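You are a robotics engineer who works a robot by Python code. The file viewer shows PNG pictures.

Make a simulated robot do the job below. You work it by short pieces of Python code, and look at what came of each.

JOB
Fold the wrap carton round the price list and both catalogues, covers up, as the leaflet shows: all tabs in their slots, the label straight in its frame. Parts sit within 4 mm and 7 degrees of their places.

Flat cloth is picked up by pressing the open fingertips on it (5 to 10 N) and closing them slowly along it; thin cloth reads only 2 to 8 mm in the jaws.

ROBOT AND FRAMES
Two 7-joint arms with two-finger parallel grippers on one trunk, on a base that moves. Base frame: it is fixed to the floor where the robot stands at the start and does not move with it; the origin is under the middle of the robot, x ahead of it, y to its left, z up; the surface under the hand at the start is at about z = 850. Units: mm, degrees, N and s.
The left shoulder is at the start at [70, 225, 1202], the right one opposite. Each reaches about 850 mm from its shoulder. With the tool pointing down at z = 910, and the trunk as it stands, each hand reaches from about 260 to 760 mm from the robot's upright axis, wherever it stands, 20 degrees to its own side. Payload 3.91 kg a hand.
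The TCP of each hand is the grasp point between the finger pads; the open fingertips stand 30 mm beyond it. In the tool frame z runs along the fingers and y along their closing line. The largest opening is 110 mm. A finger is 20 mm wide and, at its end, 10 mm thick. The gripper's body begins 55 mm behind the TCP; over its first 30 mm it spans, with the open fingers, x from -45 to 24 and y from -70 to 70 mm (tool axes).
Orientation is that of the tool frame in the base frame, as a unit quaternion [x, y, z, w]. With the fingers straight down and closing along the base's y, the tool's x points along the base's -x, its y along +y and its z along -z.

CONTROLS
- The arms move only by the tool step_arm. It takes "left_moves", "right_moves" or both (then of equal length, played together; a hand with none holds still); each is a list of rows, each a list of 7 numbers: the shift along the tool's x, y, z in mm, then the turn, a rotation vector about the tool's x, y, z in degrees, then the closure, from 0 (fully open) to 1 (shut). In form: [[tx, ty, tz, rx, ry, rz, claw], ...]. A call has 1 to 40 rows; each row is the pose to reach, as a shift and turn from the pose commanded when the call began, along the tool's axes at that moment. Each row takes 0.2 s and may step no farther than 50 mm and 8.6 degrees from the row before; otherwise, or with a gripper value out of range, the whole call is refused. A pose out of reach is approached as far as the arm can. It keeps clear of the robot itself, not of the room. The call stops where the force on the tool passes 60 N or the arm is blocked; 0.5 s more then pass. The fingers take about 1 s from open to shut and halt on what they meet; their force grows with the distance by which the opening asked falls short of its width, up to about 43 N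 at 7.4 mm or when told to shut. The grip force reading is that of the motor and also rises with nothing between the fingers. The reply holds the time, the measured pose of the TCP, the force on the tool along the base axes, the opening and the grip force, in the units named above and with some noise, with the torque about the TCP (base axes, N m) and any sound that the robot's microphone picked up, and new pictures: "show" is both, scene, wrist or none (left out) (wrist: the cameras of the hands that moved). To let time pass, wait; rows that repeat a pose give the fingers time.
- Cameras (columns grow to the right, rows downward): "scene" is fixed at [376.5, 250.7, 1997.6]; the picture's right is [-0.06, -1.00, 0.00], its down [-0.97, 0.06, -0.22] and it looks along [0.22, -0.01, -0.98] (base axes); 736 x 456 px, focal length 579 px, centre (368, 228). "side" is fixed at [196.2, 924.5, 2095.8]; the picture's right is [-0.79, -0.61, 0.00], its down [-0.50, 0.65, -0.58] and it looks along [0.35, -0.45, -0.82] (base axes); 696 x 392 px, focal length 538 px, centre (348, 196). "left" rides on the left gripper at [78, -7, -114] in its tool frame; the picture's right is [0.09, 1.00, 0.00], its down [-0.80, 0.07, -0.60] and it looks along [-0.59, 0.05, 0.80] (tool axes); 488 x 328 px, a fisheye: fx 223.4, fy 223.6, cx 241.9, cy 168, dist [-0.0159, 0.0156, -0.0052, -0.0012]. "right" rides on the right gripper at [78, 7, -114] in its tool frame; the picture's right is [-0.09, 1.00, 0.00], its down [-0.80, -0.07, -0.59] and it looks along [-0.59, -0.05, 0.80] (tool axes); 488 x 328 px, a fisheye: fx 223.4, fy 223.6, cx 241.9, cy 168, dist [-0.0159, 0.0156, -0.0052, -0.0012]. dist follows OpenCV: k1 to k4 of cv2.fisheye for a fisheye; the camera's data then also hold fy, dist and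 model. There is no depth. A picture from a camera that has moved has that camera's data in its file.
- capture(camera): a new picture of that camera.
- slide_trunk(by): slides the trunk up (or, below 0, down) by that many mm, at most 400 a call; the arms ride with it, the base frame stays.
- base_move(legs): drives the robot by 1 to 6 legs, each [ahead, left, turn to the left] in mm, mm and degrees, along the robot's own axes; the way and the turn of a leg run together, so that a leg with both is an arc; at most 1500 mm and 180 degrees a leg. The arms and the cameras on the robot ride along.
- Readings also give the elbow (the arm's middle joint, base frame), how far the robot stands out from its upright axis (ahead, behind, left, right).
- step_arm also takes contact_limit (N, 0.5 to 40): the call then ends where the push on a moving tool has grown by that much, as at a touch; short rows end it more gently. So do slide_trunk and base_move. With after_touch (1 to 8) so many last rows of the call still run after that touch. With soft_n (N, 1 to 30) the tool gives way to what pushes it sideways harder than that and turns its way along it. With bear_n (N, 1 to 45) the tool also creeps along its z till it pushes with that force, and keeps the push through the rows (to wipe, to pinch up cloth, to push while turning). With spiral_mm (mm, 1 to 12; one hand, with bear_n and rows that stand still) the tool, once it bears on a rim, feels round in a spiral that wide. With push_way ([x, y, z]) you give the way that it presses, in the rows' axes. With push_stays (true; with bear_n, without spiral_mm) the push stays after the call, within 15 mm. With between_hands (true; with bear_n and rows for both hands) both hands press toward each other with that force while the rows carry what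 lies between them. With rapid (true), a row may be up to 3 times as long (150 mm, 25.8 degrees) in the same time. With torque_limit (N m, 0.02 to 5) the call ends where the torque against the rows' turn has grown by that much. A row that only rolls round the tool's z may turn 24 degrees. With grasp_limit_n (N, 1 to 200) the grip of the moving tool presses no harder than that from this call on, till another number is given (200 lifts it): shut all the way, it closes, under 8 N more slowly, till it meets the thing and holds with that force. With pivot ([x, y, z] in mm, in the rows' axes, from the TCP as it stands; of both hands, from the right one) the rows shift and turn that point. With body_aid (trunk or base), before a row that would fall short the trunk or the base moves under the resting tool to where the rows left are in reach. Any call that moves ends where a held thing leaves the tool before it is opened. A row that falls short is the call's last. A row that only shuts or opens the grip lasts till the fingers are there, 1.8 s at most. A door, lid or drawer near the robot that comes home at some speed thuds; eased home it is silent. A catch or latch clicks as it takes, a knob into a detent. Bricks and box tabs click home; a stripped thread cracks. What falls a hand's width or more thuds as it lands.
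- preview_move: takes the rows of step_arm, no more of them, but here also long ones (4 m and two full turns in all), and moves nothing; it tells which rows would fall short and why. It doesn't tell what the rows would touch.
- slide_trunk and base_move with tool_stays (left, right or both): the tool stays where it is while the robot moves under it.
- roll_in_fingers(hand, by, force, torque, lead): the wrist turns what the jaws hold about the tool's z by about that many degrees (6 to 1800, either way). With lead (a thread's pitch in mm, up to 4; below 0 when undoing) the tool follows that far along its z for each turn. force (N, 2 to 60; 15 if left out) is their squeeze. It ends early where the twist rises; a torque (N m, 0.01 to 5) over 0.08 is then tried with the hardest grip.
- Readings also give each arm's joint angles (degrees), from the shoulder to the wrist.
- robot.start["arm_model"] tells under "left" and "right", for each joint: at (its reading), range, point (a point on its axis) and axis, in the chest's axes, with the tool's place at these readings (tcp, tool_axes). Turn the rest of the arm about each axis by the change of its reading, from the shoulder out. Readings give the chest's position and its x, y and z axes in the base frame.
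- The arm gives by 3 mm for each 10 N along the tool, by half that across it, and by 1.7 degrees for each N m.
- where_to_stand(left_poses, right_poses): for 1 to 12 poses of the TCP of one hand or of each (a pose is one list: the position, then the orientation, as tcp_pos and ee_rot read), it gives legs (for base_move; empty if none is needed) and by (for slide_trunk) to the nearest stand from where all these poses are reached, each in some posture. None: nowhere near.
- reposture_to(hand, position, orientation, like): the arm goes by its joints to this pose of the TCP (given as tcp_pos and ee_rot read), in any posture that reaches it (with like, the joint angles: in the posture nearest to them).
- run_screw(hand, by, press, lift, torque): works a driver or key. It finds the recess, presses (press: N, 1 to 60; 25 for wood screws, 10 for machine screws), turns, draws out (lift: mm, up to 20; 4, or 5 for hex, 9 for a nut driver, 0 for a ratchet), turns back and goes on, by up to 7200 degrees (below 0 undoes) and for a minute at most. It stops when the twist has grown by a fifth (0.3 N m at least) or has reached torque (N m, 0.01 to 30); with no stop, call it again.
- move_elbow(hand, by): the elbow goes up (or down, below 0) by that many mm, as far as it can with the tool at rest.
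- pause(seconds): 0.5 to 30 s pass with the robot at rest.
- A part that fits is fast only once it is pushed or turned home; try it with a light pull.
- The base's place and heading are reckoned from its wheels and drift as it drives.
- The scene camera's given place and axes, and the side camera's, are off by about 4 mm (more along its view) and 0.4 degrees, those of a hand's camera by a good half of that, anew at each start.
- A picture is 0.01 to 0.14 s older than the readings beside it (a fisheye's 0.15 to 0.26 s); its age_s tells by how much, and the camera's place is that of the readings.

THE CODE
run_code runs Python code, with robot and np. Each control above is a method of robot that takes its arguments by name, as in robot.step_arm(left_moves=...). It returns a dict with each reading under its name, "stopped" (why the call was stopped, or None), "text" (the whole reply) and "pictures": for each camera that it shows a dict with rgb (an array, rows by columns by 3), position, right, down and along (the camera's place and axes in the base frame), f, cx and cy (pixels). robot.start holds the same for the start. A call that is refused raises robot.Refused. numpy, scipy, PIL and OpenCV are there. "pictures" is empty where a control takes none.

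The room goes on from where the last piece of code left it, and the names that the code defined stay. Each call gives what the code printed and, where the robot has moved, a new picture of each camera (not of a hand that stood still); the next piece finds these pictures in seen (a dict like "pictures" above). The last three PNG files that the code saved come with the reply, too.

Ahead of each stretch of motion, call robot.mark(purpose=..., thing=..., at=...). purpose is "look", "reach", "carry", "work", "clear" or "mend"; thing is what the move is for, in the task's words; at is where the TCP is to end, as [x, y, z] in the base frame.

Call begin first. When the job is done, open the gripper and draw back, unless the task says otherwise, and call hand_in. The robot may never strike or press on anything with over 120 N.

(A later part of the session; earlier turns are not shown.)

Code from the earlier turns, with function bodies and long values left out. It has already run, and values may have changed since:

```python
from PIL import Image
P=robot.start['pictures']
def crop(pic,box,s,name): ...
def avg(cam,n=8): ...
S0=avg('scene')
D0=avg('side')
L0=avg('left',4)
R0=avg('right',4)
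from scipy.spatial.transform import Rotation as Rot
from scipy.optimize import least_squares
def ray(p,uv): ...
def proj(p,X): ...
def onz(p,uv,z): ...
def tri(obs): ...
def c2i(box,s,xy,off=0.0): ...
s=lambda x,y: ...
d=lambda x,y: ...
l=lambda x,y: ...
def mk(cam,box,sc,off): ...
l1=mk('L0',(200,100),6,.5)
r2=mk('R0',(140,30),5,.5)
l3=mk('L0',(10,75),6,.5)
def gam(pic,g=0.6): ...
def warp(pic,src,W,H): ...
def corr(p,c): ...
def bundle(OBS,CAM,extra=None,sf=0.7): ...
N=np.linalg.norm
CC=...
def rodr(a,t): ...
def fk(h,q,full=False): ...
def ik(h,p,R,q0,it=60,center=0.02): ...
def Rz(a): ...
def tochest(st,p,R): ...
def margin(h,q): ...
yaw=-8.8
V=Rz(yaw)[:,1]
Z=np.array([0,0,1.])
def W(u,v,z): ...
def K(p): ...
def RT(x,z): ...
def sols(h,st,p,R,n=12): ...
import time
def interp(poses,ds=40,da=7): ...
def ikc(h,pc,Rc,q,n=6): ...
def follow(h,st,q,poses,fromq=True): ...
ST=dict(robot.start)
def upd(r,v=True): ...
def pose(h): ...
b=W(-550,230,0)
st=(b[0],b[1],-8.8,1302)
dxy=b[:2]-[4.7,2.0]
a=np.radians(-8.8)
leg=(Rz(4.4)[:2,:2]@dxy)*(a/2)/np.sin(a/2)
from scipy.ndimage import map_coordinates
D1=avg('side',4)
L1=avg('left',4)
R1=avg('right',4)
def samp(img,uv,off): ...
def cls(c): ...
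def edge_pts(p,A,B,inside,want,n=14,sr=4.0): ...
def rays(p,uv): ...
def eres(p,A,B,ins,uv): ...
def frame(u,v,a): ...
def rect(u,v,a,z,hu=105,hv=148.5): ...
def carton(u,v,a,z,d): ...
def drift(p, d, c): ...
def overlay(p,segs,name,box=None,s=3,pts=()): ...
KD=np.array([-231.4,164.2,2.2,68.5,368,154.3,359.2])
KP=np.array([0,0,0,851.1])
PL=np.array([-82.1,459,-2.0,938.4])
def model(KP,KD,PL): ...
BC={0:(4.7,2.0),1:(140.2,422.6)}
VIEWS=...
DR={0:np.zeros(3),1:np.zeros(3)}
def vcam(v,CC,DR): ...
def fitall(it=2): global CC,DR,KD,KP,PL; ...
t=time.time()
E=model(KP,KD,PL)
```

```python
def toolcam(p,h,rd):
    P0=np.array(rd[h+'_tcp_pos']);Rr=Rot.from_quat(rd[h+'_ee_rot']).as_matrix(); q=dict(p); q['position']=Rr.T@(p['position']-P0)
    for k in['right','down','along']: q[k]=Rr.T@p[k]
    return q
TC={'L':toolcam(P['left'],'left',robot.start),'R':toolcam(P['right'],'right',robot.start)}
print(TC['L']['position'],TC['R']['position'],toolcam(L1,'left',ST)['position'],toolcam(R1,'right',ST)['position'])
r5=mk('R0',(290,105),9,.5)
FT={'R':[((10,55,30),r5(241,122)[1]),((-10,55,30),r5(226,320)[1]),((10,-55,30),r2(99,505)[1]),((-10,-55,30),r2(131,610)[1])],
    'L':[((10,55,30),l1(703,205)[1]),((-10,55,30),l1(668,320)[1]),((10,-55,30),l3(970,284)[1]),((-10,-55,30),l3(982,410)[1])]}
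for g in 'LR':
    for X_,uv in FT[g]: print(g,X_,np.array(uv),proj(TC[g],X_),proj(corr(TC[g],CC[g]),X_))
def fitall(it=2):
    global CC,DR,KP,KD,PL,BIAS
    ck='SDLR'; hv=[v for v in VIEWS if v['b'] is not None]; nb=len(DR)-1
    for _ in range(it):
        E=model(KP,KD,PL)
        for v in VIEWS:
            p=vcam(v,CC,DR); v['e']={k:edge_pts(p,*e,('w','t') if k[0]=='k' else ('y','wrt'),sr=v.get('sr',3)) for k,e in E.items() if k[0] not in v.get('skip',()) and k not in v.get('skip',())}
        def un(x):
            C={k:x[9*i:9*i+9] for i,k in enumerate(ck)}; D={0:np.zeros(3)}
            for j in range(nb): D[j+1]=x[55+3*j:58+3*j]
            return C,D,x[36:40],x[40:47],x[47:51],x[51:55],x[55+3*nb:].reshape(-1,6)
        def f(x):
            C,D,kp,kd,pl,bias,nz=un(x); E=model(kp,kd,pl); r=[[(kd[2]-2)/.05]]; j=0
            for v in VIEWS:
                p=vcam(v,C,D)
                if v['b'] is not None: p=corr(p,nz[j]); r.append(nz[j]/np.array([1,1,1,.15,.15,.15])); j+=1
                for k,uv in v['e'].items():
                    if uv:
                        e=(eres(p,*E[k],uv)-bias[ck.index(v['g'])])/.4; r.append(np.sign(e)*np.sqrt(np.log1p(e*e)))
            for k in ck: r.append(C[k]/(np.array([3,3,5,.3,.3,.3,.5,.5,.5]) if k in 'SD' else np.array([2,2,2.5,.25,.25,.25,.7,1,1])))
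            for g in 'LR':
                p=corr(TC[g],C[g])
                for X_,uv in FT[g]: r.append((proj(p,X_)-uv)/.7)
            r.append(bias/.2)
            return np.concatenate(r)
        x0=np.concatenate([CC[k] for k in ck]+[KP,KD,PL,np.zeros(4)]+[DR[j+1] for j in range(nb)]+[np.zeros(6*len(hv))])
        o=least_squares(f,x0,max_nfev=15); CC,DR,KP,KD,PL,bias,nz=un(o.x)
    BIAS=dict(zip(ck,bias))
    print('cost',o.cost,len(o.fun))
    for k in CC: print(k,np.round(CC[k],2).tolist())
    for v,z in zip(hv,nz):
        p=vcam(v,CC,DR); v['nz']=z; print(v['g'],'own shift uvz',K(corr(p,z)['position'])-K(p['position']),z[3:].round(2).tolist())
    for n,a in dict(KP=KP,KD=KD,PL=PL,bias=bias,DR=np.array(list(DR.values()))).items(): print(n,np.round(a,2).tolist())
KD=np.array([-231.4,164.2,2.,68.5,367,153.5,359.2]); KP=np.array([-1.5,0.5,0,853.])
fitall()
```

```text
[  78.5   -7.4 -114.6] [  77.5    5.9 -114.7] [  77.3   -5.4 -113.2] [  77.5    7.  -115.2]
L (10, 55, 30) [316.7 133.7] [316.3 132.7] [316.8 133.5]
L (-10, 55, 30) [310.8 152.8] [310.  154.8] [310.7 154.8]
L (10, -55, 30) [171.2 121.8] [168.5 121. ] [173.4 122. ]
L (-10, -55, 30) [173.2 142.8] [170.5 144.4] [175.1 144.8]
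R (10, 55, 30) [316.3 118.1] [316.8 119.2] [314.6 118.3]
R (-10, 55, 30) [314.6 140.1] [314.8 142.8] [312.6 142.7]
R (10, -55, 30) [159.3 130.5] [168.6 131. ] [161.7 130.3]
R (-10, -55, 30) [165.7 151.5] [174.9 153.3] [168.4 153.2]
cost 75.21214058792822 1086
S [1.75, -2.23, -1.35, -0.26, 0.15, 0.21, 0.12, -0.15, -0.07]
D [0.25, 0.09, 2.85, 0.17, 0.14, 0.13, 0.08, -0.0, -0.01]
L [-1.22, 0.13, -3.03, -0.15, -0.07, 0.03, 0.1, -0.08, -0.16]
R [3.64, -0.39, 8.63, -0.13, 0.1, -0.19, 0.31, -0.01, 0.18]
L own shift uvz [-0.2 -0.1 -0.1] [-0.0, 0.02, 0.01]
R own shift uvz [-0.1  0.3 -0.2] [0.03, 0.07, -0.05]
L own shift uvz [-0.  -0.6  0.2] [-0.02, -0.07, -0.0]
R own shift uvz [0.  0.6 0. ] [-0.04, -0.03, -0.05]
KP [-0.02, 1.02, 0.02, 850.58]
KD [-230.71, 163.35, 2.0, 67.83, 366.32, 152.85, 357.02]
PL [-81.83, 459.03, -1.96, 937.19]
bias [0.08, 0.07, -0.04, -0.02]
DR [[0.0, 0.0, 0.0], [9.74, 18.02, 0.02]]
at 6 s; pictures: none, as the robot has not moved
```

```python
def avg(cam,n=6):
    L=[robot.capture(camera=cam)['pictures'][cam] for i in range(n)]
    p=dict(L[-1]); p['rgb']=np.clip(np.mean([l['rgb'].astype(float) for l in L],0)+.5,0,255).astype(np.uint8)
    for k in ['position','right','down','along']: p[k]=np.mean([l[k] for l in L],0)
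    p['pstd']=np.std([l['position'] for l in L],0); return p
a=avg('left',8); print(a['pstd'].round(2).tolist(),a['position'],L1['position']); VIEWS[5]['p']=a
a=avg('right',8); print(a['pstd'].round(2).tolist(),a['position'],R1['position']); VIEWS[6]['p']=a
import inspect
BI=1
def t2r(p,R=None):
    d=DR[BI]; A=Rz(d[2]); c=np.array([*BC[BI],0.]); q=A.T@(np.array(p)-c-[d[0],d[1],0])+c
    return q if R is None else (q,A.T@R)
def r2t(p,R=None):
    d=DR[BI]; A=Rz(d[2]); c=np.array([*BC[BI],0.]); q=A@(np.array(p)-c)+c+[d[0],d[1],0]
    return q if R is None else (q,A@R)
CMD={h:pose(h) for h in ['left','right']}; CL={'left':0.,'right':0.}
def mark(purpose,thing,p): robot.mark(purpose=purpose,thing=thing,at=t2r(p).round().tolist())
def rows_of(h,path,claw=None,ref=None):
    p0,R0_=ref or CMD[h]; out=[]
    for i,(p,R) in enumerate(path):
        p,R=t2r(p,R); c=CL[h] if claw is None else (claw[i] if np.ndim(claw) else claw)
        out.append([float(x) for x in np.r_[R0_.T@(p-p0),np.degrees(Rot.from_matrix(R0_.T@R).as_rotvec()),c]])
    return out
def ease(n,a=0.25):
    t=np.linspace(0,1,401); v=np.minimum(1,np.minimum(t,1-t)/a+0.12); s=np.cumsum(v); s=(s-s[0])/(s[-1]-s[0]); return np.interp(np.arange(1,n+1)/n,t,s)
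def dense(start,wps,rnd=25):
    D=[start]+interp([start]+list(wps),ds=2,da=0.4); Pp=np.array([d[0] for d in D]); k=int(rnd/2)
    if k>0:
        Q=Pp.copy()
        for i in range(len(Pp)):
            w=min(k,i,len(Pp)-1-i); Q[i]=Pp[i-w:i+w+1].mean(0)
        Pp=Q
    return [(p,d[1]) for p,d in zip(Pp,D)]
def pick(D,n):
    out=[]
    for s_ in ease(n):
        x=s_*(len(D)-1); i=min(int(x),len(D)-2); f=x-i
        out.append((D[i][0]*(1-f)+D[i+1][0]*f,Rot.from_rotvec(f*Rot.from_matrix(D[i+1][1]@D[i][1].T).as_rotvec()).as_matrix()@D[i][1]))
    return out
def plan(left=None,right=None,step=32,rnd=25,n=None):
    D={h:dense(r2t(*CMD[h]),w,rnd) for h,w in (('left',left),('right',right)) if w}
    n=n or max(2,int(np.ceil(max(len(d) for d in D.values())*2/step)))
    return {h:pick(d,n) for h,d in D.items()}
def report(r=None):
    if r is not None:
        known=('time_s','left_','right_','trunk','robot x','stands','chest')
        print('t',r.get('time_s'),'stopped:',r['stopped'],[l for l in r['text'].split('\n') if not l.startswith(known) or 'mean' in l or 'sound' in l])
    for h in ['left','right']:
        p,R=r2t(*pose(h)); pc,Rc=r2t(*CMD[h]); A=Rz(yaw).T
        print(' ',h[0],'K',K(p),'cmd',K(pc),'drot',A@np.degrees(Rot.from_matrix(R@Rc.T).as_rotvec()),'F',A@ST[h+'_force'],'T',np.round(A@ST[h+'_wrist_torque'],2).tolist(),'gap',ST[h+'_finger_gap'],ST[h+'_grasp_force'],'q',np.round(ST[h+'_joint angles']).astype(int).tolist())
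    print('  chest',ST['chest position'])
def run(paths,claw=None,preview=False,**kw):
    claw=claw or {}; n=len(next(iter(paths.values())))
    if preview:
        idx=np.unique(np.linspace(0,n-1,min(n,40)).round().astype(int))
        r=robot.preview_move(**{h+'_moves':[rows_of(h,p,claw.get(h))[i] for i in idx] for h,p in paths.items()}); print(r['text']); return r
    a={h+'_moves':rows_of(h,p,claw.get(h)) for h,p in paths.items()}
    r=upd(robot.step_arm(**a,**kw),False)
    for h,p in paths.items():
        CMD[h]=t2r(*p[-1]) if not r['stopped'] else pose(h); CL[h]=a[h+'_moves'][-1][6]
    report(r); return r
def hands(b,z,gap,lean=0.):
    # b=(u,v,yaw): both hands' poses at the book's short edges; z is the fingertips' height
    F=frame(*b[:3]); v=Rz(yaw+b[2])[:,1]; out={}
    for h,s_ in(('left',1),('right',-1)):
        R=RT(v,-Z*np.cos(np.radians(lean))-s_*v*np.sin(np.radians(lean)))
        out[h]=(F(0,s_*(148.5+gap),z)+R@np.array([s_*10,0,-30.]),R)
    return out
H=hands(PL,975,9,0.7)
pth=plan(right=[H['right']]); print(len(pth['right'])); run(pth,preview=True)
st=(140.2+5,422.6,-8.8,1302)
pc,Rc=tochest(st,*t2r(*H['left'])); ql,e,a=ikc('left',pc,Rc,[104,65,-115,91,-78,6,26]); print(ql,e,a)
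qa=np.array(ST['left_joint angles'])
for f in np.linspace(0,1,9):
    p,R,pts,_=fk('left',qa+(ql-qa)*f,True); print(K(r2t(Rz(-8.8)@p+[143.5,422.6,1302])),R[:,2].round(2).tolist(),K(r2t(Rz(-8.8)@pts[3]+[143.5,422.6,1302])))
```

```text
[0.0, 0.0, 0.0] [ 517.1  781.5 1315.1] [ 517.1  781.5 1315.1]
[0.0, 0.0, 0.0] [ 500.5  359.6 1370.6] [ 500.5  359.6 1370.6]
15
every row is in reach
[ 101.5   65.5 -112.1   89.8  -78.2    5.6   21.9] 0.011908782335544842 0.0027993403320269363
[-163.1  641.6 1207.3] [0.01, 0.0, -1.0] [-452.7  694.9 1471.7]
[-177.9  687.7 1183.7] [0.06, -0.08, -1.0] [-485.7  717.  1437.6]
[-186.7  709.1 1144.4] [0.09, -0.16, -0.98] [-502.1  733.5 1396.1]
[-184.2  706.8 1098.9] [0.1, -0.24, -0.96] [-500.6  744.  1354.3]
[-170.8  686.6 1056.5] [0.09, -0.3, -0.95] [-482.7  748.5 1318.9]
[-150.4  657.7 1023.5] [0.05, -0.32, -0.95] [-452.2  747.1 1295.6]
[-127.   631.3 1002.8] [0.01, -0.28, -0.96] [-414.7  740.4 1288.1]
[-102.2  618.3  995.7] [-0.01, -0.18, -0.98] [-376.6  728.9 1298.1]
[ -76.1  626.8 1004.9] [-0.0, -0.01, -1.0] [-344.4  713.5 1324.5]
at 6 s; pictures: scene, side
```

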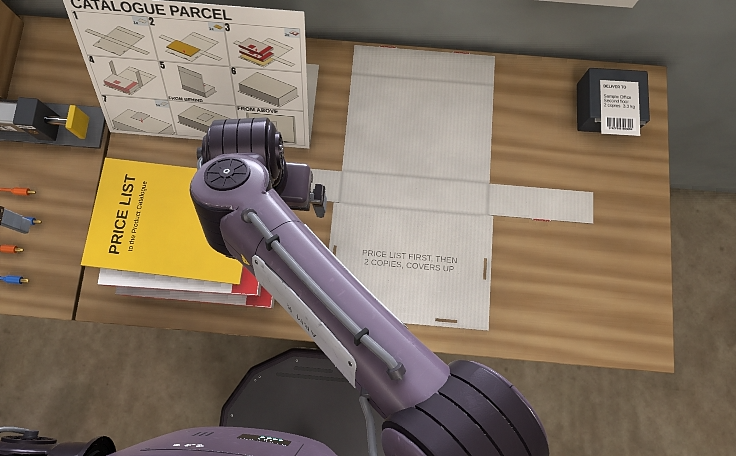

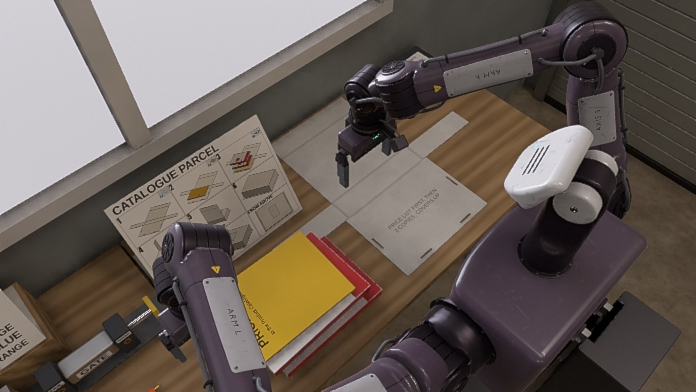

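```python
H=hands(PL,988,8,0.7)
mark('reach','price list',H['left'][0])
p,R=t2r(*H['left'])
r=upd(robot.reposture_to(hand='left',position=p.tolist(),orientation=Rot.from_matrix(R).as_quat().tolist(),like=[104,58,-114,90,-76,8,25]),False)
CMD['left']=(p,R); report(r)
if abs(ST['chest position'][2]-1302.4)>3: CMD['right']=pose('right')
mark('reach','price list',H['right'][0])
r=run(plan(right=[H['right']]))
```

```text
t 10.5 stopped: None []
  l K [ -77.4  626.5 1018. ] cmd [ -76.1  625.8 1017.9] drot [-0.   0.2 -0.3] F [-0.4  1.3 -0.2] T [-0.02, 0.02, -0.04] gap 110.1 0.1 q [105, 66, -113, 92, -80, 6, 23]
  r K [-110.7  210.1 1255.4] cmd [-110.8  210.5 1255.3] drot [0. 0. 0.] F [-0.4  0.5  0. ] T [-0.01, 0.03, -0.02] gap 110.1 0.1 q [158, 3, -134, 100, -39, 61, -172]
  chest [144.7, 422.8, 1302.6]
t 14.5 stopped: None ["right joints allow a turn about the tool's z of: [270.0, -90.0]"]
  l K [ -77.1  626.2 1018.1] cmd [ -76.1  625.8 1017.9] drot [-0.   0.2 -0.3] F [-0.5 -0.5  0.2] T [0.0, -0.01, -0.04] gap 110.1 0.0 q [105, 66, -113, 92, -80, 6, 23]
  r K [ -90.4  291.  1018.7] cmd [ -87.5  292.3 1017.9] drot [-0.1  0.1  0.2] F [0.3 0.8 0.3] T [0.02, 0.01, 0.02] gap 110.1 0.0 q [115, -7, -125, 85, -53, 28, -85]
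  chest [145.6, 422.0, 1301.9]
at 15 s; pictures: scene, right, left, side
```

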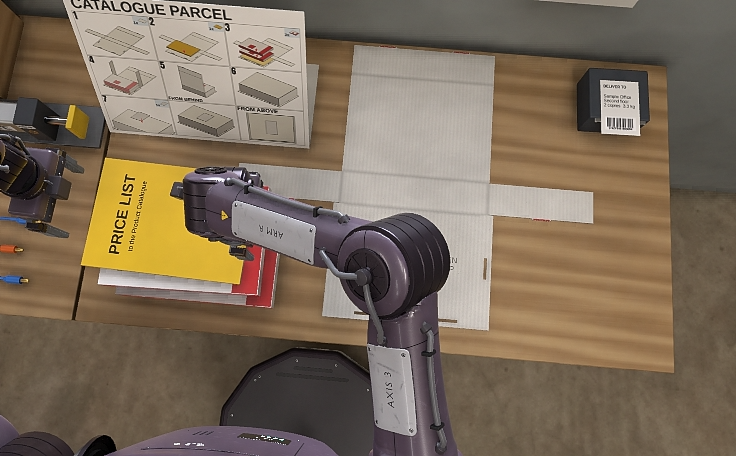

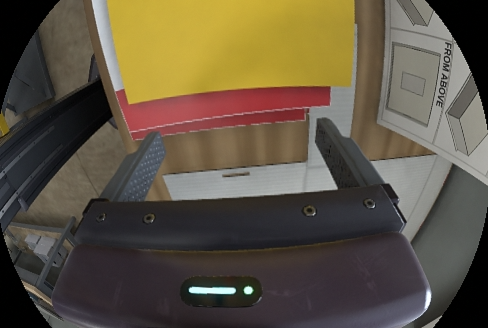

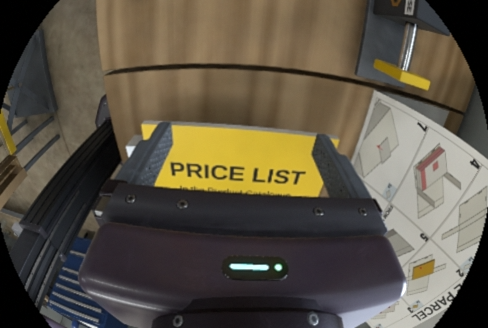

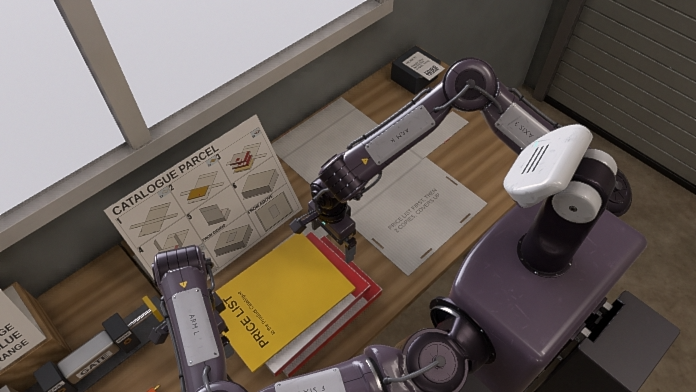

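```python
L2=avg('left',4);R2=avg('right',4)
VIEWS+= [dict(p=L2,g='L',b=1,skip=('k',),sr=6),dict(p=R2,g='R',b=1,sr=6)]
def fitall(it=2):
    global CC,DR,KP,KD,PL,BIAS
    ck='SDLR'; hv=[v for v in VIEWS if v['b'] is not None]; nb=len(DR)-1
    for _ in range(it):
        E=model(KP,KD,PL)
        for v in VIEWS:
            p=vcam(v,CC,DR); v['e']={k:edge_pts(p,*e,('w','t') if k[0]=='k' else ('y','wrt'),sr=v.get('sr',3)) for k,e in E.items() if k[0] not in v.get('skip',()) and k not in v.get('skip',())}
        def un(x):
            C={k:x[9*i:9*i+9] for i,k in enumerate(ck)}; D={0:np.zeros(3)}
            for j in range(nb): D[j+1]=x[55+3*j:58+3*j]
            return C,D,x[36:40],x[40:47],x[47:51],x[51:55],x[55+3*nb:].reshape(-1,6)
        def f(x):
            C,D,kp,kd,pl,bias,nz=un(x); E=model(kp,kd,pl); r=[[(kd[2]-2)/.05]]; j=0
            for v in VIEWS:
                p=vcam(v,C,D)
                if v['b'] is not None: p=corr(p,nz[j]); r.append(nz[j]/np.array([1,1,1,.15,.15,.15])); j+=1
                for k,uv in v['e'].items():
                    if uv:
                        e=(eres(p,*E[k],uv)-bias[ck.index(v['g'])])/.4; r.append(np.sign(e)*np.sqrt(np.log1p(e*e)))
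            for k in ck: r.append(C[k]/(np.array([3,3,8,.3,.3,.3,.2,.5,.5]) if k in 'SD' else np.array([2.5,2.5,7,.25,.25,.25,.4,1,1])))
            for g in 'LR':
                p=corr(TC[g],C[g])
                for X_,uv in FT[g]: r.append((proj(p,X_)-uv)/1.)
            r.append(bias/.2)
            return np.concatenate(r)
        x0=np.concatenate([CC[k] for k in ck]+[KP,KD,PL,np.zeros(4)]+[DR[j+1] for j in range(nb)]+[np.zeros(6*len(hv))])
        o=least_squares(f,x0,max_nfev=12); CC,DR,KP,KD,PL,bias,nz=un(o.x)
    BIAS=dict(zip(ck,bias))
    print('cost',o.cost,len(o.fun))
    for k in CC: print(k,np.round(CC[k],2).tolist())
    for v,z in zip(hv,nz):
        p=vcam(v,CC,DR); v['nz']=z; print(v['g'],'own shift uvz',K(corr(p,z)['position'])-K(p['position']),z[3:].round(2).tolist())
    for n,a in dict(KP=KP,KD=KD,PL=PL,bias=bias,DR=np.array(list(DR.values()))).items(): print(n,np.round(a,2).tolist())
TC['L']['position']=np.array([78,-7,-114.3]);TC['R']['position']=np.array([78,7,-114.3])
fitall()
E=model(KP,KD,PL)
for v,n in zip(VIEWS[-2:],'ab'):
    overlay(vcam(v,CC,DR),E.values(),n+'.png',box=(80,0,420,220),s=4,pts=sum(v['e'].values(),[]))
TG=np.array([KP[0]-109.3,KP[1],KP[2]])
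w=[hands(PL,935,0,.7),hands(PL,965,0,.7),hands(TG,965,0,.7),hands(TG,853,0,.7)]
run(plan(left=[x['left'] for x in w],right=[x['right'] for x in w]),preview=True)
```

```text
cost 67.08219233479288 1160
S [2.08, -2.49, -1.1, -0.28, 0.16, 0.19, 0.03, -0.14, -0.09]
D [0.56, -0.43, 4.07, 0.17, 0.14, 0.1, -0.0, -0.03, 0.01]
L [-1.65, -0.0, -3.95, -0.13, -0.08, 0.03, 0.12, -0.08, -0.13]
R [2.86, 0.25, 9.23, -0.1, 0.13, -0.2, 0.13, 0.09, 0.22]
L own shift uvz [ 0.  -0.2 -0.1] [-0.02, 0.03, -0.01]
R own shift uvz [-0.3  0.5 -0. ] [0.03, 0.05, -0.06]
L own shift uvz [-0.1 -0.6  0.2] [-0.01, -0.09, 0.02]
R own shift uvz [-0.5  0.8  0. ] [0.0, -0.04, -0.03]
L own shift uvz [-0.1 -0.1  0. ] [-0.01, -0.01, -0.01]
R own shift uvz [ 0.8 -0.1 -0.2] [-0.0, 0.14, 0.03]
KP [-0.25, 0.38, 0.05, 851.1]
KD [-230.66, 163.41, 2.0, 67.95, 366.49, 152.95, 357.17]
PL [-82.2, 458.36, -1.93, 937.83]
bias [0.06, 0.05, -0.05, -0.02]
DR [[0.0, 0.0, 0.0], [10.42, 17.4, 0.07]]
every row is in reach
at 15 s; pictures: scene, side, a.png, b.png
```

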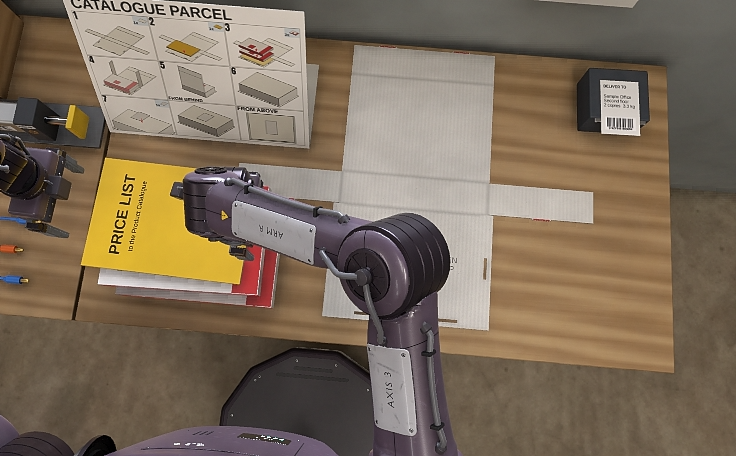

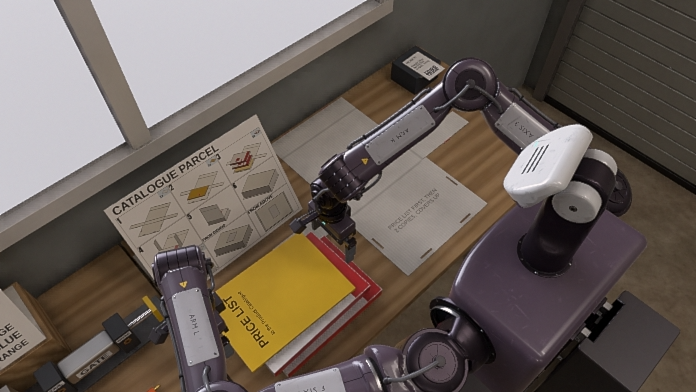

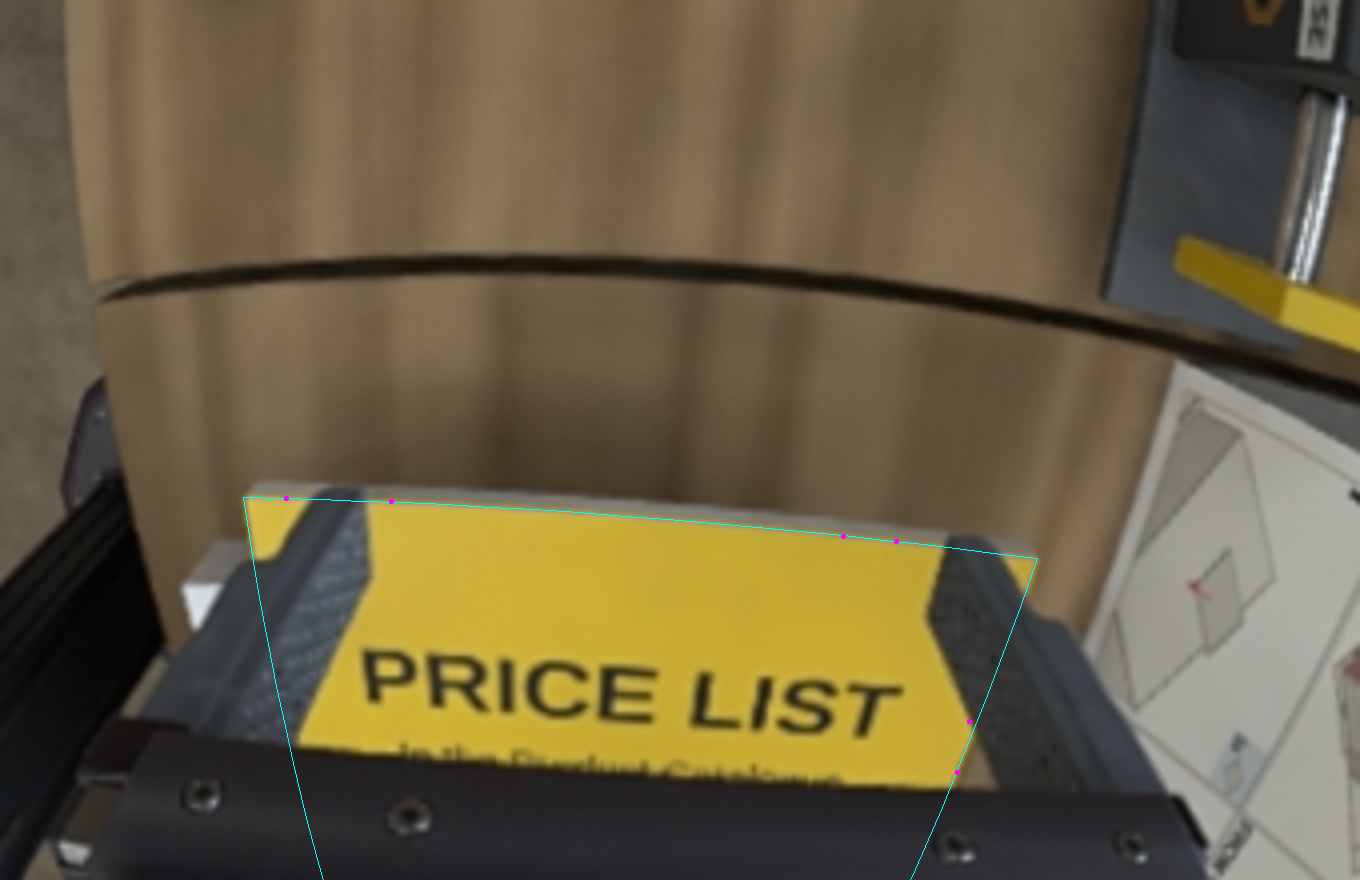

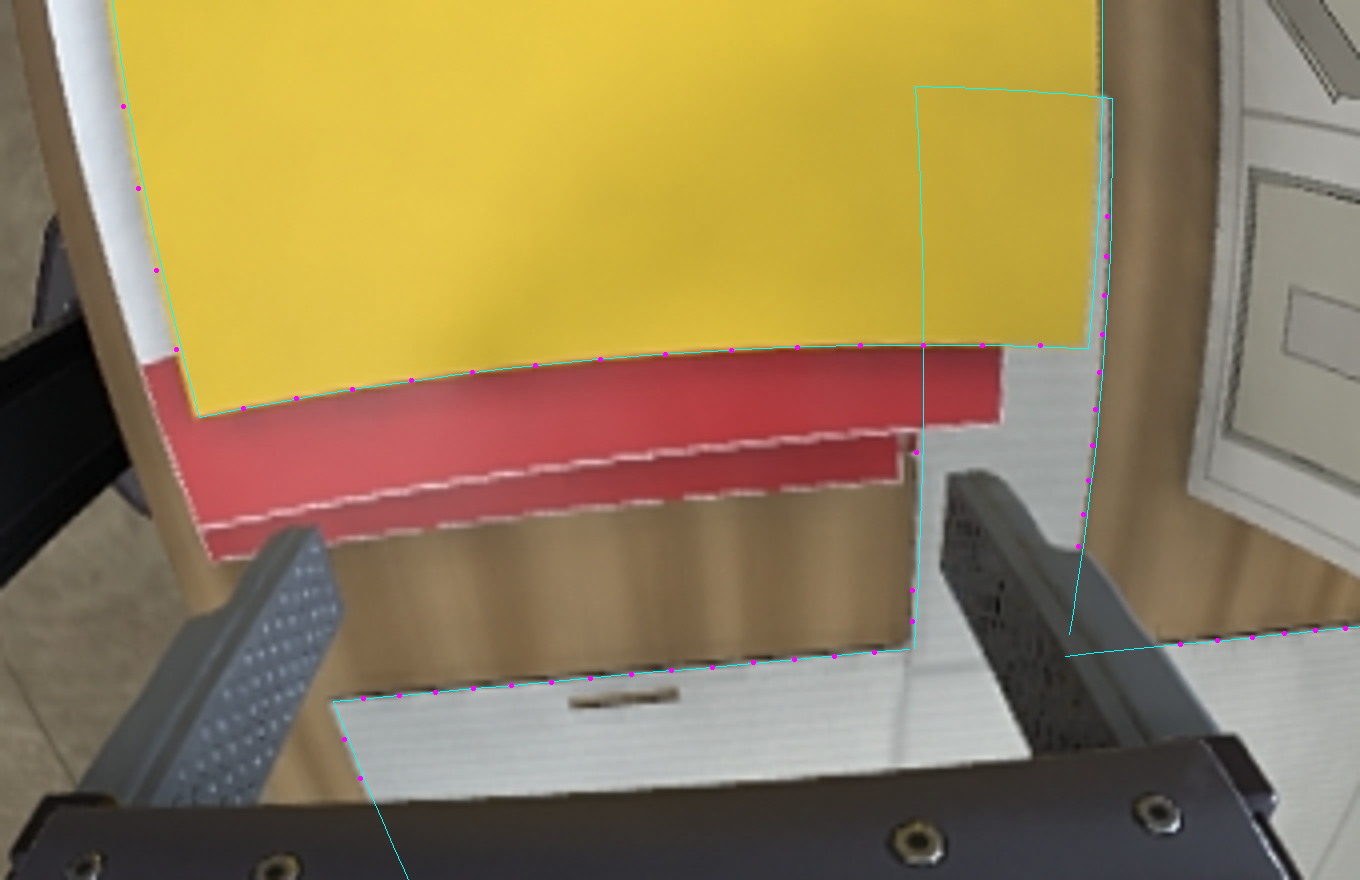

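```python
def resync(hs=('left','right'),w=1.0):
    for h in hs:
        p,R=pose(h); pc,Rc=CMD[h]
        CMD[h]=(pc+w*(p-pc),Rot.from_rotvec(w*Rot.from_matrix(R@Rc.T).as_rotvec()).as_matrix()@Rc)
resync(['right'],0.9); resync(['left'],0.5)
def both(ws,**kw): return plan(left=[x['left'] for x in ws],right=[x['right'] for x in ws],**kw)
H=hands(PL,931,4,0.7)
mark('reach','price list',H['right'][0])
r=run(both([hands(PL,945,6,.7),H],n=6,rnd=10))
L3=avg('left',3);R3=avg('right',3)
for p,g,n in[(L3,'L','a'),(R3,'R','b')]:
    overlay(vcam(dict(p=p,g=g,b=BI),CC,DR),list(rect(*PL).values())+[rect(*PL[:3],PL[3]-8)['l']],n+'.png',box=(80,50,420,220),s=4)
```

```text
t 16.2 stopped: None ["left joints allow a turn about the tool's z of: [200.0, -150.0]", "right joints allow a turn about the tool's z of: [280.0, -90.0]"]
  l K [-77.1 621.8 960.8] cmd [-76.7 621.1 960.9] drot [-0.   0.2 -0.2] F [-0.1 -1.  -0.4] T [0.01, -0.01, 0.03] gap 110.1 0.0 q [101, 64, -119, 91, -71, 5, 24]
  r K [-87.3 296.9 962.6] cmd [-87.7 295.6 960.9] drot [ 0.2 -0.2 -0.3] F [ 0.7 -0.9 -0.7] T [-0.02, -0.02, 0.0] gap 110.1 0.1 q [106, -9, -126, 81, -52, 22, -86]
  chest [145.8, 422.3, 1301.7]
at 16 s; pictures: scene, right, left, side, a.png, b.png
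```

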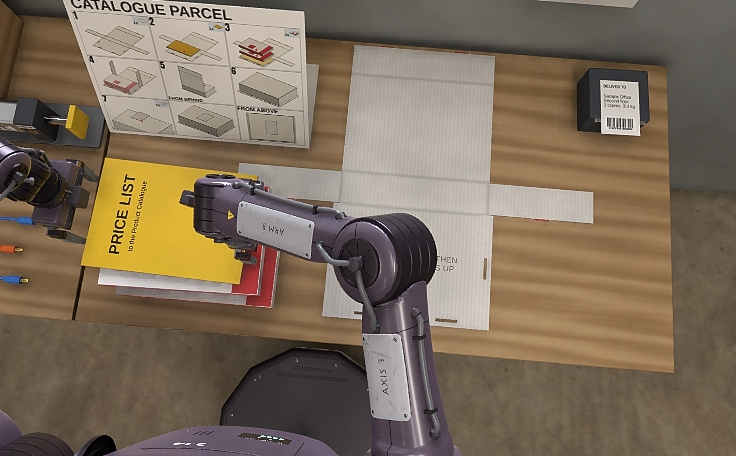

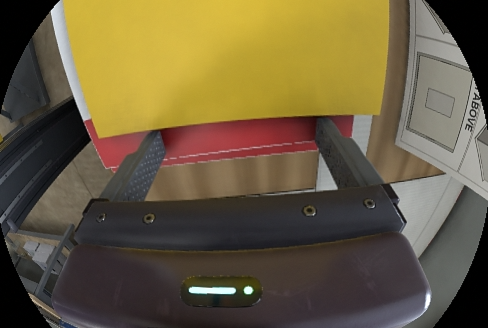

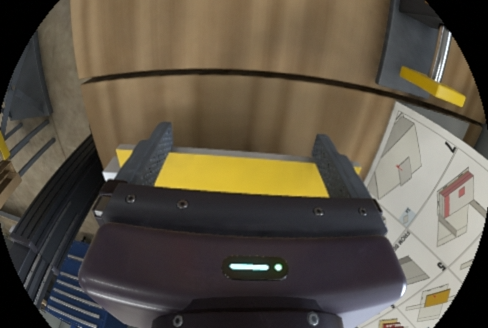

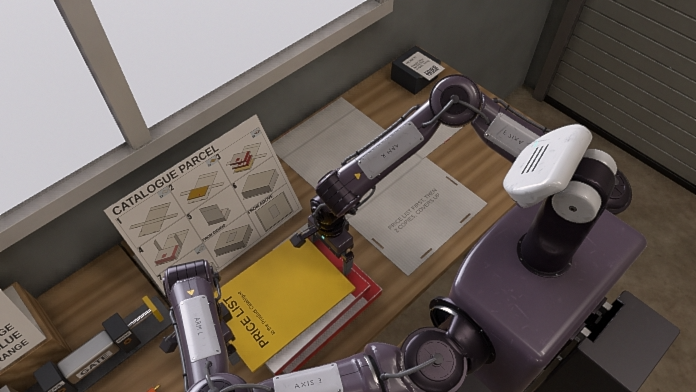

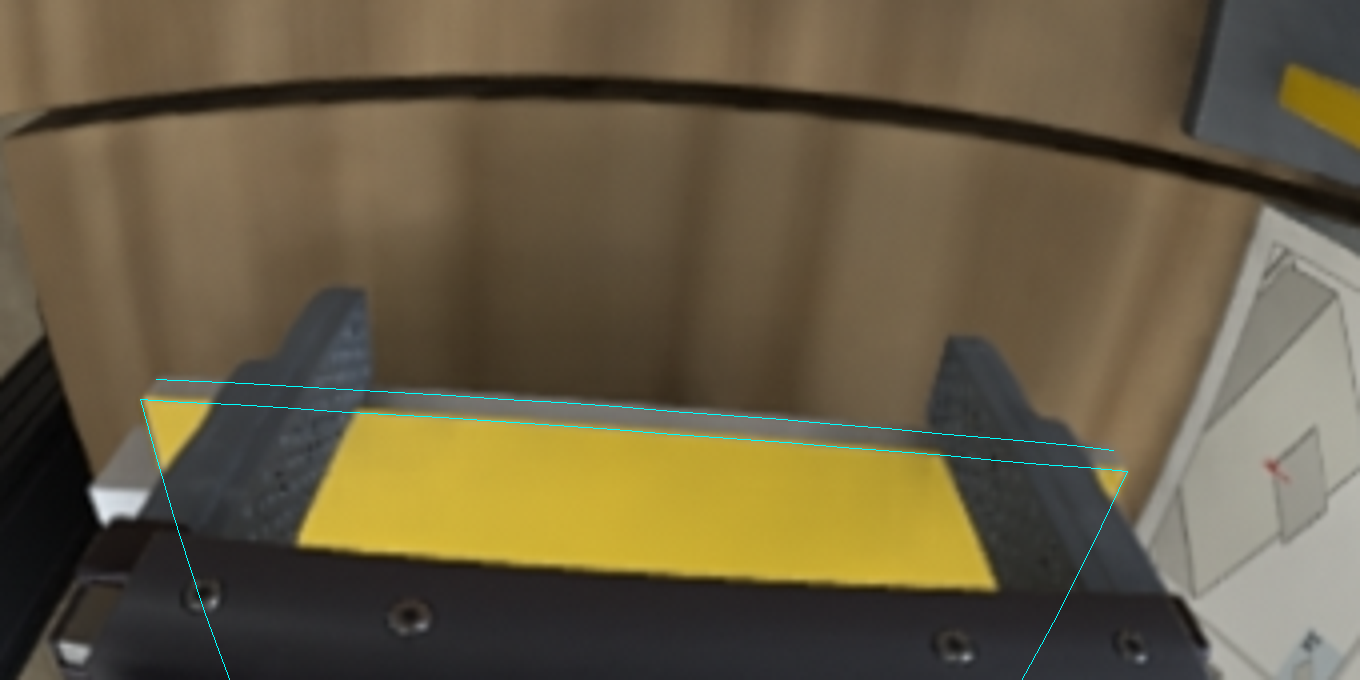

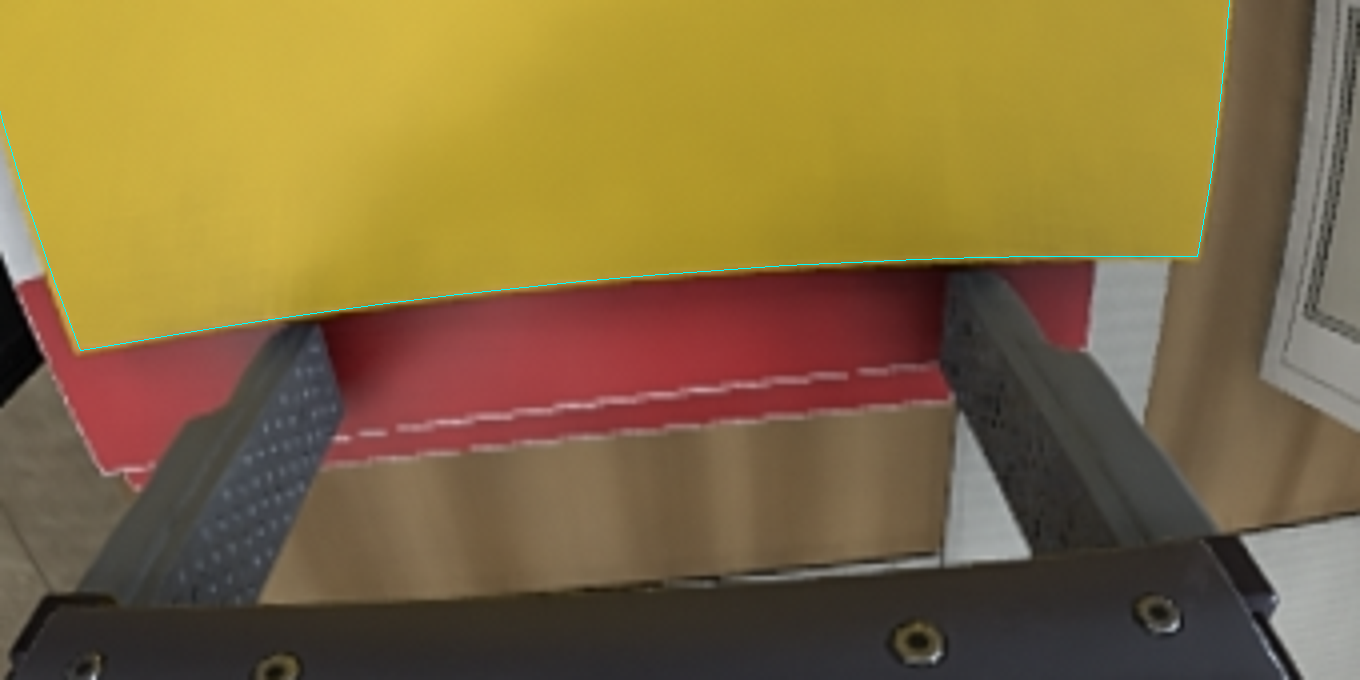

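```python
resync(w=0.7)
H=hands(PL,931,-2.5,0.7)
mark('reach','price list',H['right'][0])
r=run(both([H],n=3,rnd=0))
```

```text
t 17.0 stopped: None ["left joints allow a turn about the tool's z of: [200.0, -150.0]", "right joints allow a turn about the tool's z of: [280.0, -100.0]"]
  l K [-75.7 616.  962. ] cmd [-76.9 614.6 960.9] drot [ 0.5 -0.1  0.2] F [ 0.   5.7 -0.6] T [0.18, -0.01, -0.2] gap 110.1 0.0 q [101, 64, -119, 92, -70, 4, 26]
  r K [-86.2 298.9 961.6] cmd [-87.5 302.1 960.9] drot [-0.2  0.1  0.3] F [-0.  -5.  -0.3] T [-0.12, 0.01, 0.08] gap 110.1 0.0 q [104, -8, -124, 79, -56, 20, -89]
  chest [146.0, 422.4, 1301.6]
at 17 s; pictures: scene, left, side
```

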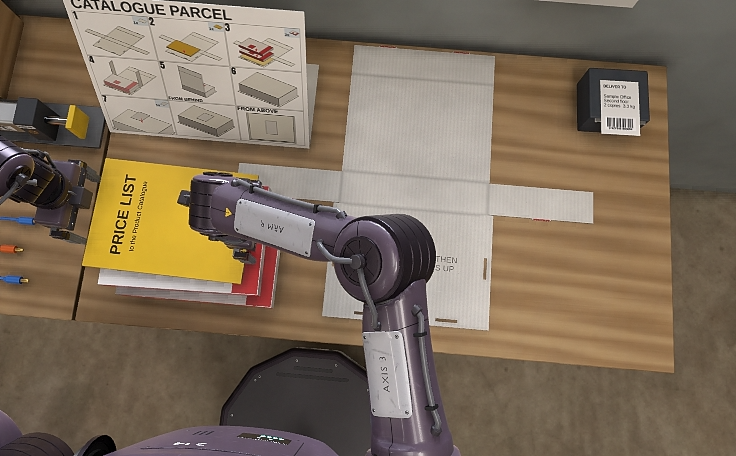

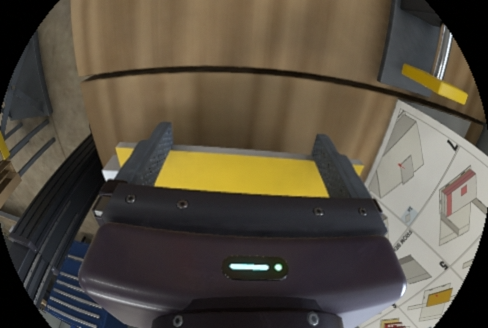

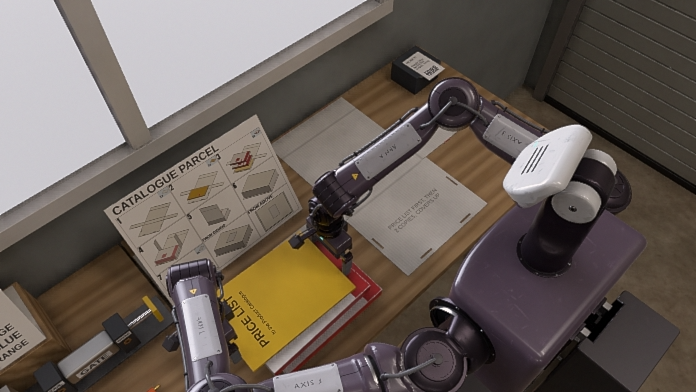

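```python
H=hands(PL,930.5,-6.5,1.0)
r=run(both([H],n=2,rnd=0))
Fv=lambda h: (Rz(yaw).T@ST[h+'_force'])
if 11<Fv('left')[1]<35:
    H=hands(PL,945,-6.5,1.0); mark('carry','price list',H['right'][0])
    r=run(both([H],n=3,rnd=0))
```

```text
t 17.6 stopped: None ["left joints allow a turn about the tool's z of: [200.0, -150.0]", "right joints allow a turn about the tool's z of: [280.0, -90.0]"]
  l K [-76.1 615.7 962.1] cmd [-77.1 610.8 960.3] drot [ 1.1 -0.3  0.3] F [ 1.8 15.5  2.7] T [0.35, 0.03, -0.22] gap 110.0 0.2 q [101, 64, -119, 92, -71, 4, 26]
  r K [-86.1 299.1 961.3] cmd [-87.3 305.9 960.3] drot [-1.1  0.1  0.3] F [ -2.3 -13.7   4.8] T [-0.3, 0.08, 0.21] gap 110.1 0.1 q [104, -9, -124, 78, -57, 21, -89]
  chest [145.1, 422.4, 1301.7]
t 18.7 stopped: None ["left joints allow a turn about the tool's z of: [200.0, -150.0]", "right joints allow a turn about the tool's z of: [270.0, -100.0]"]
  l K [-77.  615.9 971.8] cmd [-77.1 610.8 974.8] drot [ 1.1 -0.1  0.3] F [ 0.3 13.9 -1.6] T [0.37, -0.07, -0.04] gap 110.0 0.0 q [102, 65, -118, 93, -73, 4, 26]
  r K [-85.4 298.8 972.4] cmd [-87.3 305.9 974.8] drot [-1.3  0.2  0.3] F [ -0.6 -13.   -1.1] T [-0.31, 0.1, 0.22] gap 110.1 0.1 q [106, -9, -123, 79, -58, 22, -89]
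  chest [145.0, 424.4, 1300.2]
at 19 s; pictures: scene, right, left, side
```

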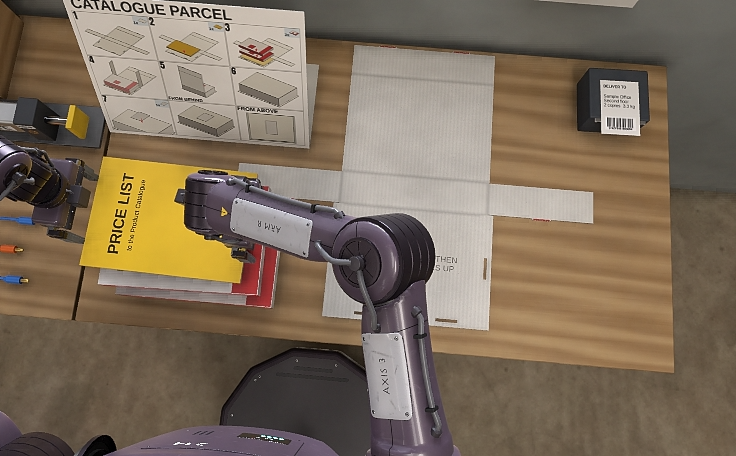

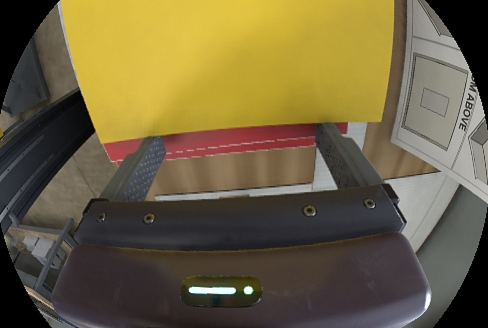

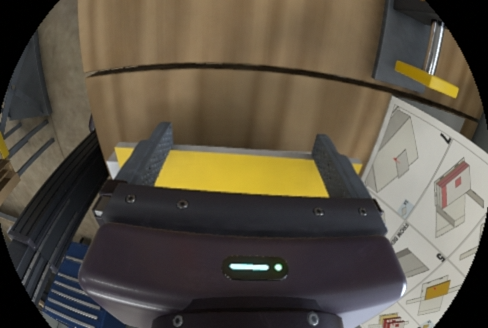

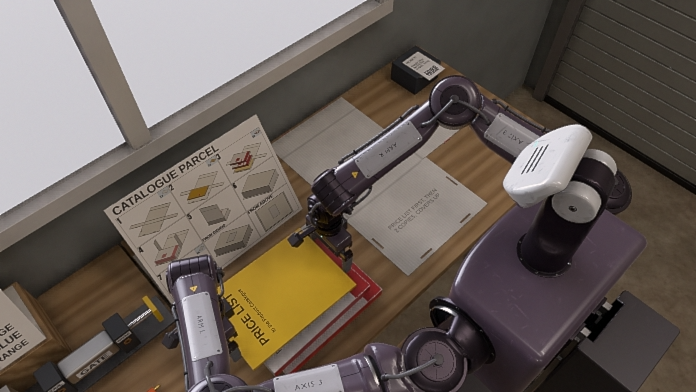

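```python
TG=np.array([KP[0]-109.3,KP[1],KP[2]])
g=-8
ws=[hands([PL[0]-2,PL[1]-35,PL[2]],963,g,1.2),hands([TG[0],60,TG[2]],960,g,1.2),hands([TG[0],8,TG[2]],915,g,1.2),hands(TG+[-1,1,0],866,g,1.2)]
pth=both(ws,step=22,rnd=40); print(len(pth['left']))
mark('carry','price list',ws[-1]['right'][0])
r=run(pth)
def cam(p,g): return corr(p,CC[g]) if g in 'SD' else drift(corr(p,CC[g]),DR[BI],BC[BI])
def shots(n=3): return {g:cam(avg(c,n),g) for g,c in zip('SDLR',['scene','side','left','right'])}
I=shots()
```

```text
25
t 24.1 stopped: None ["left joints allow a turn about the tool's z of: [150.0, -100.0]", "right joints allow a turn about the tool's z of: [330.0, -30.0]"]
  l K [-107.9  157.8  894.6] cmd [-110.7  152.5  895.8] drot [ 1.7  0.4 -0.3] F [-1.3 16.9 -2.2] T [0.41, 0.17, -0.33] gap 110.1 0.0 q [88, -4, -116, 75, -65, 4, 81]
  r K [-108.8 -159.9  893.2] cmd [-110.4 -149.7  895.8] drot [-1.2 -0.4 -0.4] F [  1.5 -15.3  -2.5] T [-0.36, -0.21, 0.02] gap 110.1 0.0 q [98, 63, -129, 96, -58, 0, -148]
  chest [145.0, 416.4, 1301.4]
at 24 s; pictures: scene, right, left, side
```

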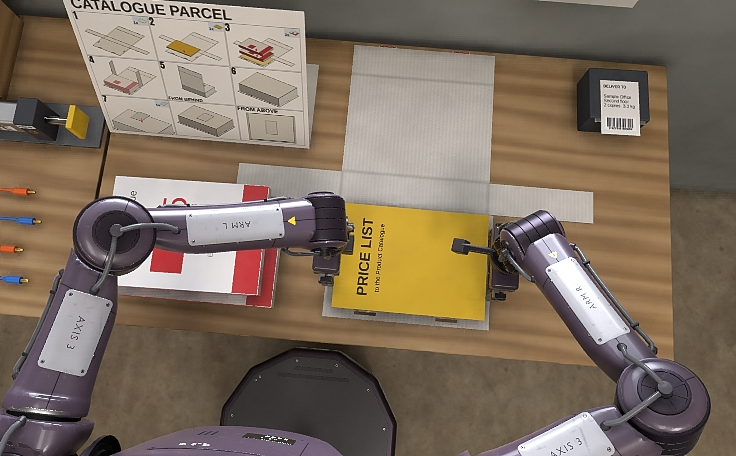

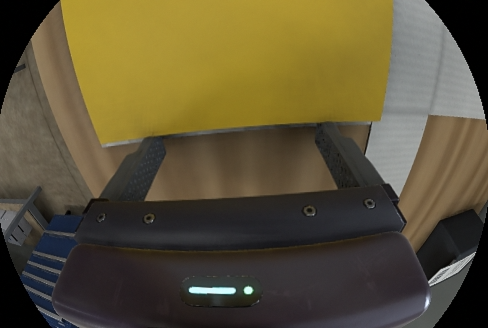

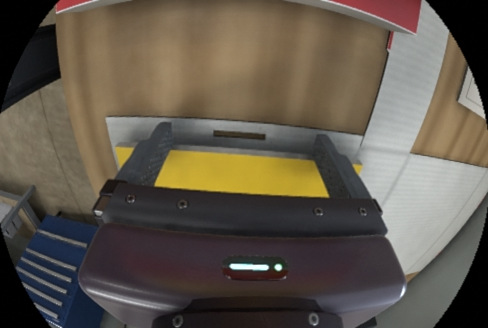

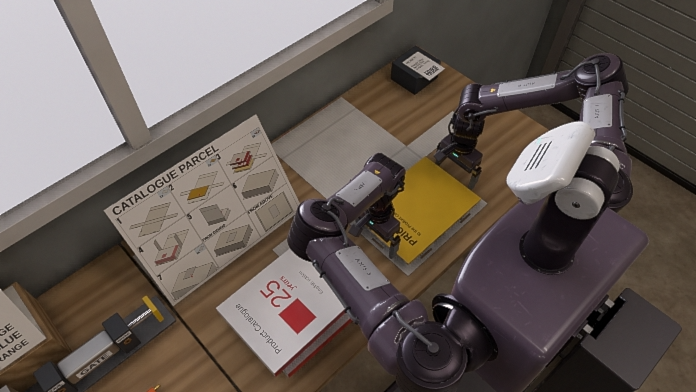

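```python
def fitrect(I,b0,want,gs='SDLR',hu=105,hv=148.5,zs=3,edges=None,sr=3,kedges=True,show=None):
    b=np.array(b0,float); EK=carton(*KP,KD); hg=[g for g in gs if g in 'LR']; nz=np.zeros((len(hg),6))
    for it in range(2):
        E=rect(*b,hu,hv); ob={};ok={}
        for g in gs:
            p=I[g] if g in 'SD' else corr(I[g],nz[hg.index(g)])
            ob[g]={k:edge_pts(p,*e,want,n=24,sr=sr+(3 if g in 'LR' and it==0 else 0)) for k,e in E.items() if not edges or k in edges[g]}
            ok[g]={k:edge_pts(p,*e,('w','t'),sr=4) for k,e in EK.items()} if g in 'LR' and kedges else {}
        def f(x):
            E=rect(*x[:4],hu,hv); r=[[(x[3]-b0[3])/zs],(x[:3]-b0[:3])/20]; nz=x[4:].reshape(-1,6)
            for g in gs:
                p=I[g]
                if g in hg: z=nz[hg.index(g)]; p=corr(p,z); r.append(z/np.array([1,1,1,.2,.2,.2]))
                for EE,oo in((E,ob[g]),(EK,ok[g])):
                    for k,uv in oo.items():
                        if uv: e=(eres(p,*EE[k],uv)-BIAS[g])/(.4 if g in 'SD' else .8); r.append(np.sign(e)*np.sqrt(np.log1p(e*e)))
            return np.concatenate(r)
        o=least_squares(f,np.r_[b,nz.ravel()]); b=o.x[:4]; nz=o.x[4:].reshape(-1,6)
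    print(gs,b.round(2).tolist(),'cost',round(o.cost,1),{g:{k:len(x) for k,x in ob[g].items()} for g in gs})
    if show:
        for g,n in zip(show,'abc'):
            p=I[g] if g in 'SD' else corr(I[g],nz[hg.index(g)]); E=rect(*b,hu,hv); uv=np.array([proj(p,e[i]) for e in E.values() for i in(0,1)]); H_,W_=p['rgb'].shape[:2]
            box=(max(0,int(uv[:,0].min())-25),max(0,int(uv[:,1].min())-25),min(W_,int(uv[:,0].max())+25),min(H_,int(uv[:,1].max())+25))
            overlay(p,E.values(),n+'.png',box=box,s=min(1300/(box[2]-box[0]),1000/(box[3]-box[1])),pts=sum(ob[g].values(),[]))
    return b
print(TG)
b1=fitrect(I,[*TG,870],('y','wrt'),'SD'); b2=fitrect(I,[*TG,870],('y','wrtk'),'LR'); b=fitrect(I,[*TG,870],('y','wrtk'),show='SLR')
```

```text
[-109.5    0.4    0.1]
SD [-108.7, -2.54, -0.15, 869.12] cost 12.8 {'S': {'f': 23, 'b': 24, 'l': 8, 'r': 12}, 'D': {'f': 24, 'b': 7, 'l': 0, 'r': 20}}
LR [-110.12, -2.08, 0.06, 871.67] cost 4.2 {'L': {'f': 0, 'b': 0, 'l': 14, 'r': 0}, 'R': {'f': 9, 'b': 6, 'l': 0, 'r': 19}}
SDLR [-108.9, -2.43, -0.11, 870.16] cost 29.6 {'S': {'f': 23, 'b': 24, 'l': 10, 'r': 19}, 'D': {'f': 24, 'b': 8, 'l': 5, 'r': 24}, 'L': {'f': 0, 'b': 0, 'l': 15, 'r': 0}, 'R': {'f': 9, 'b': 6, 'l': 0, 'r': 19}}
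at 24 s; pictures: a.png, b.png, c.png
```

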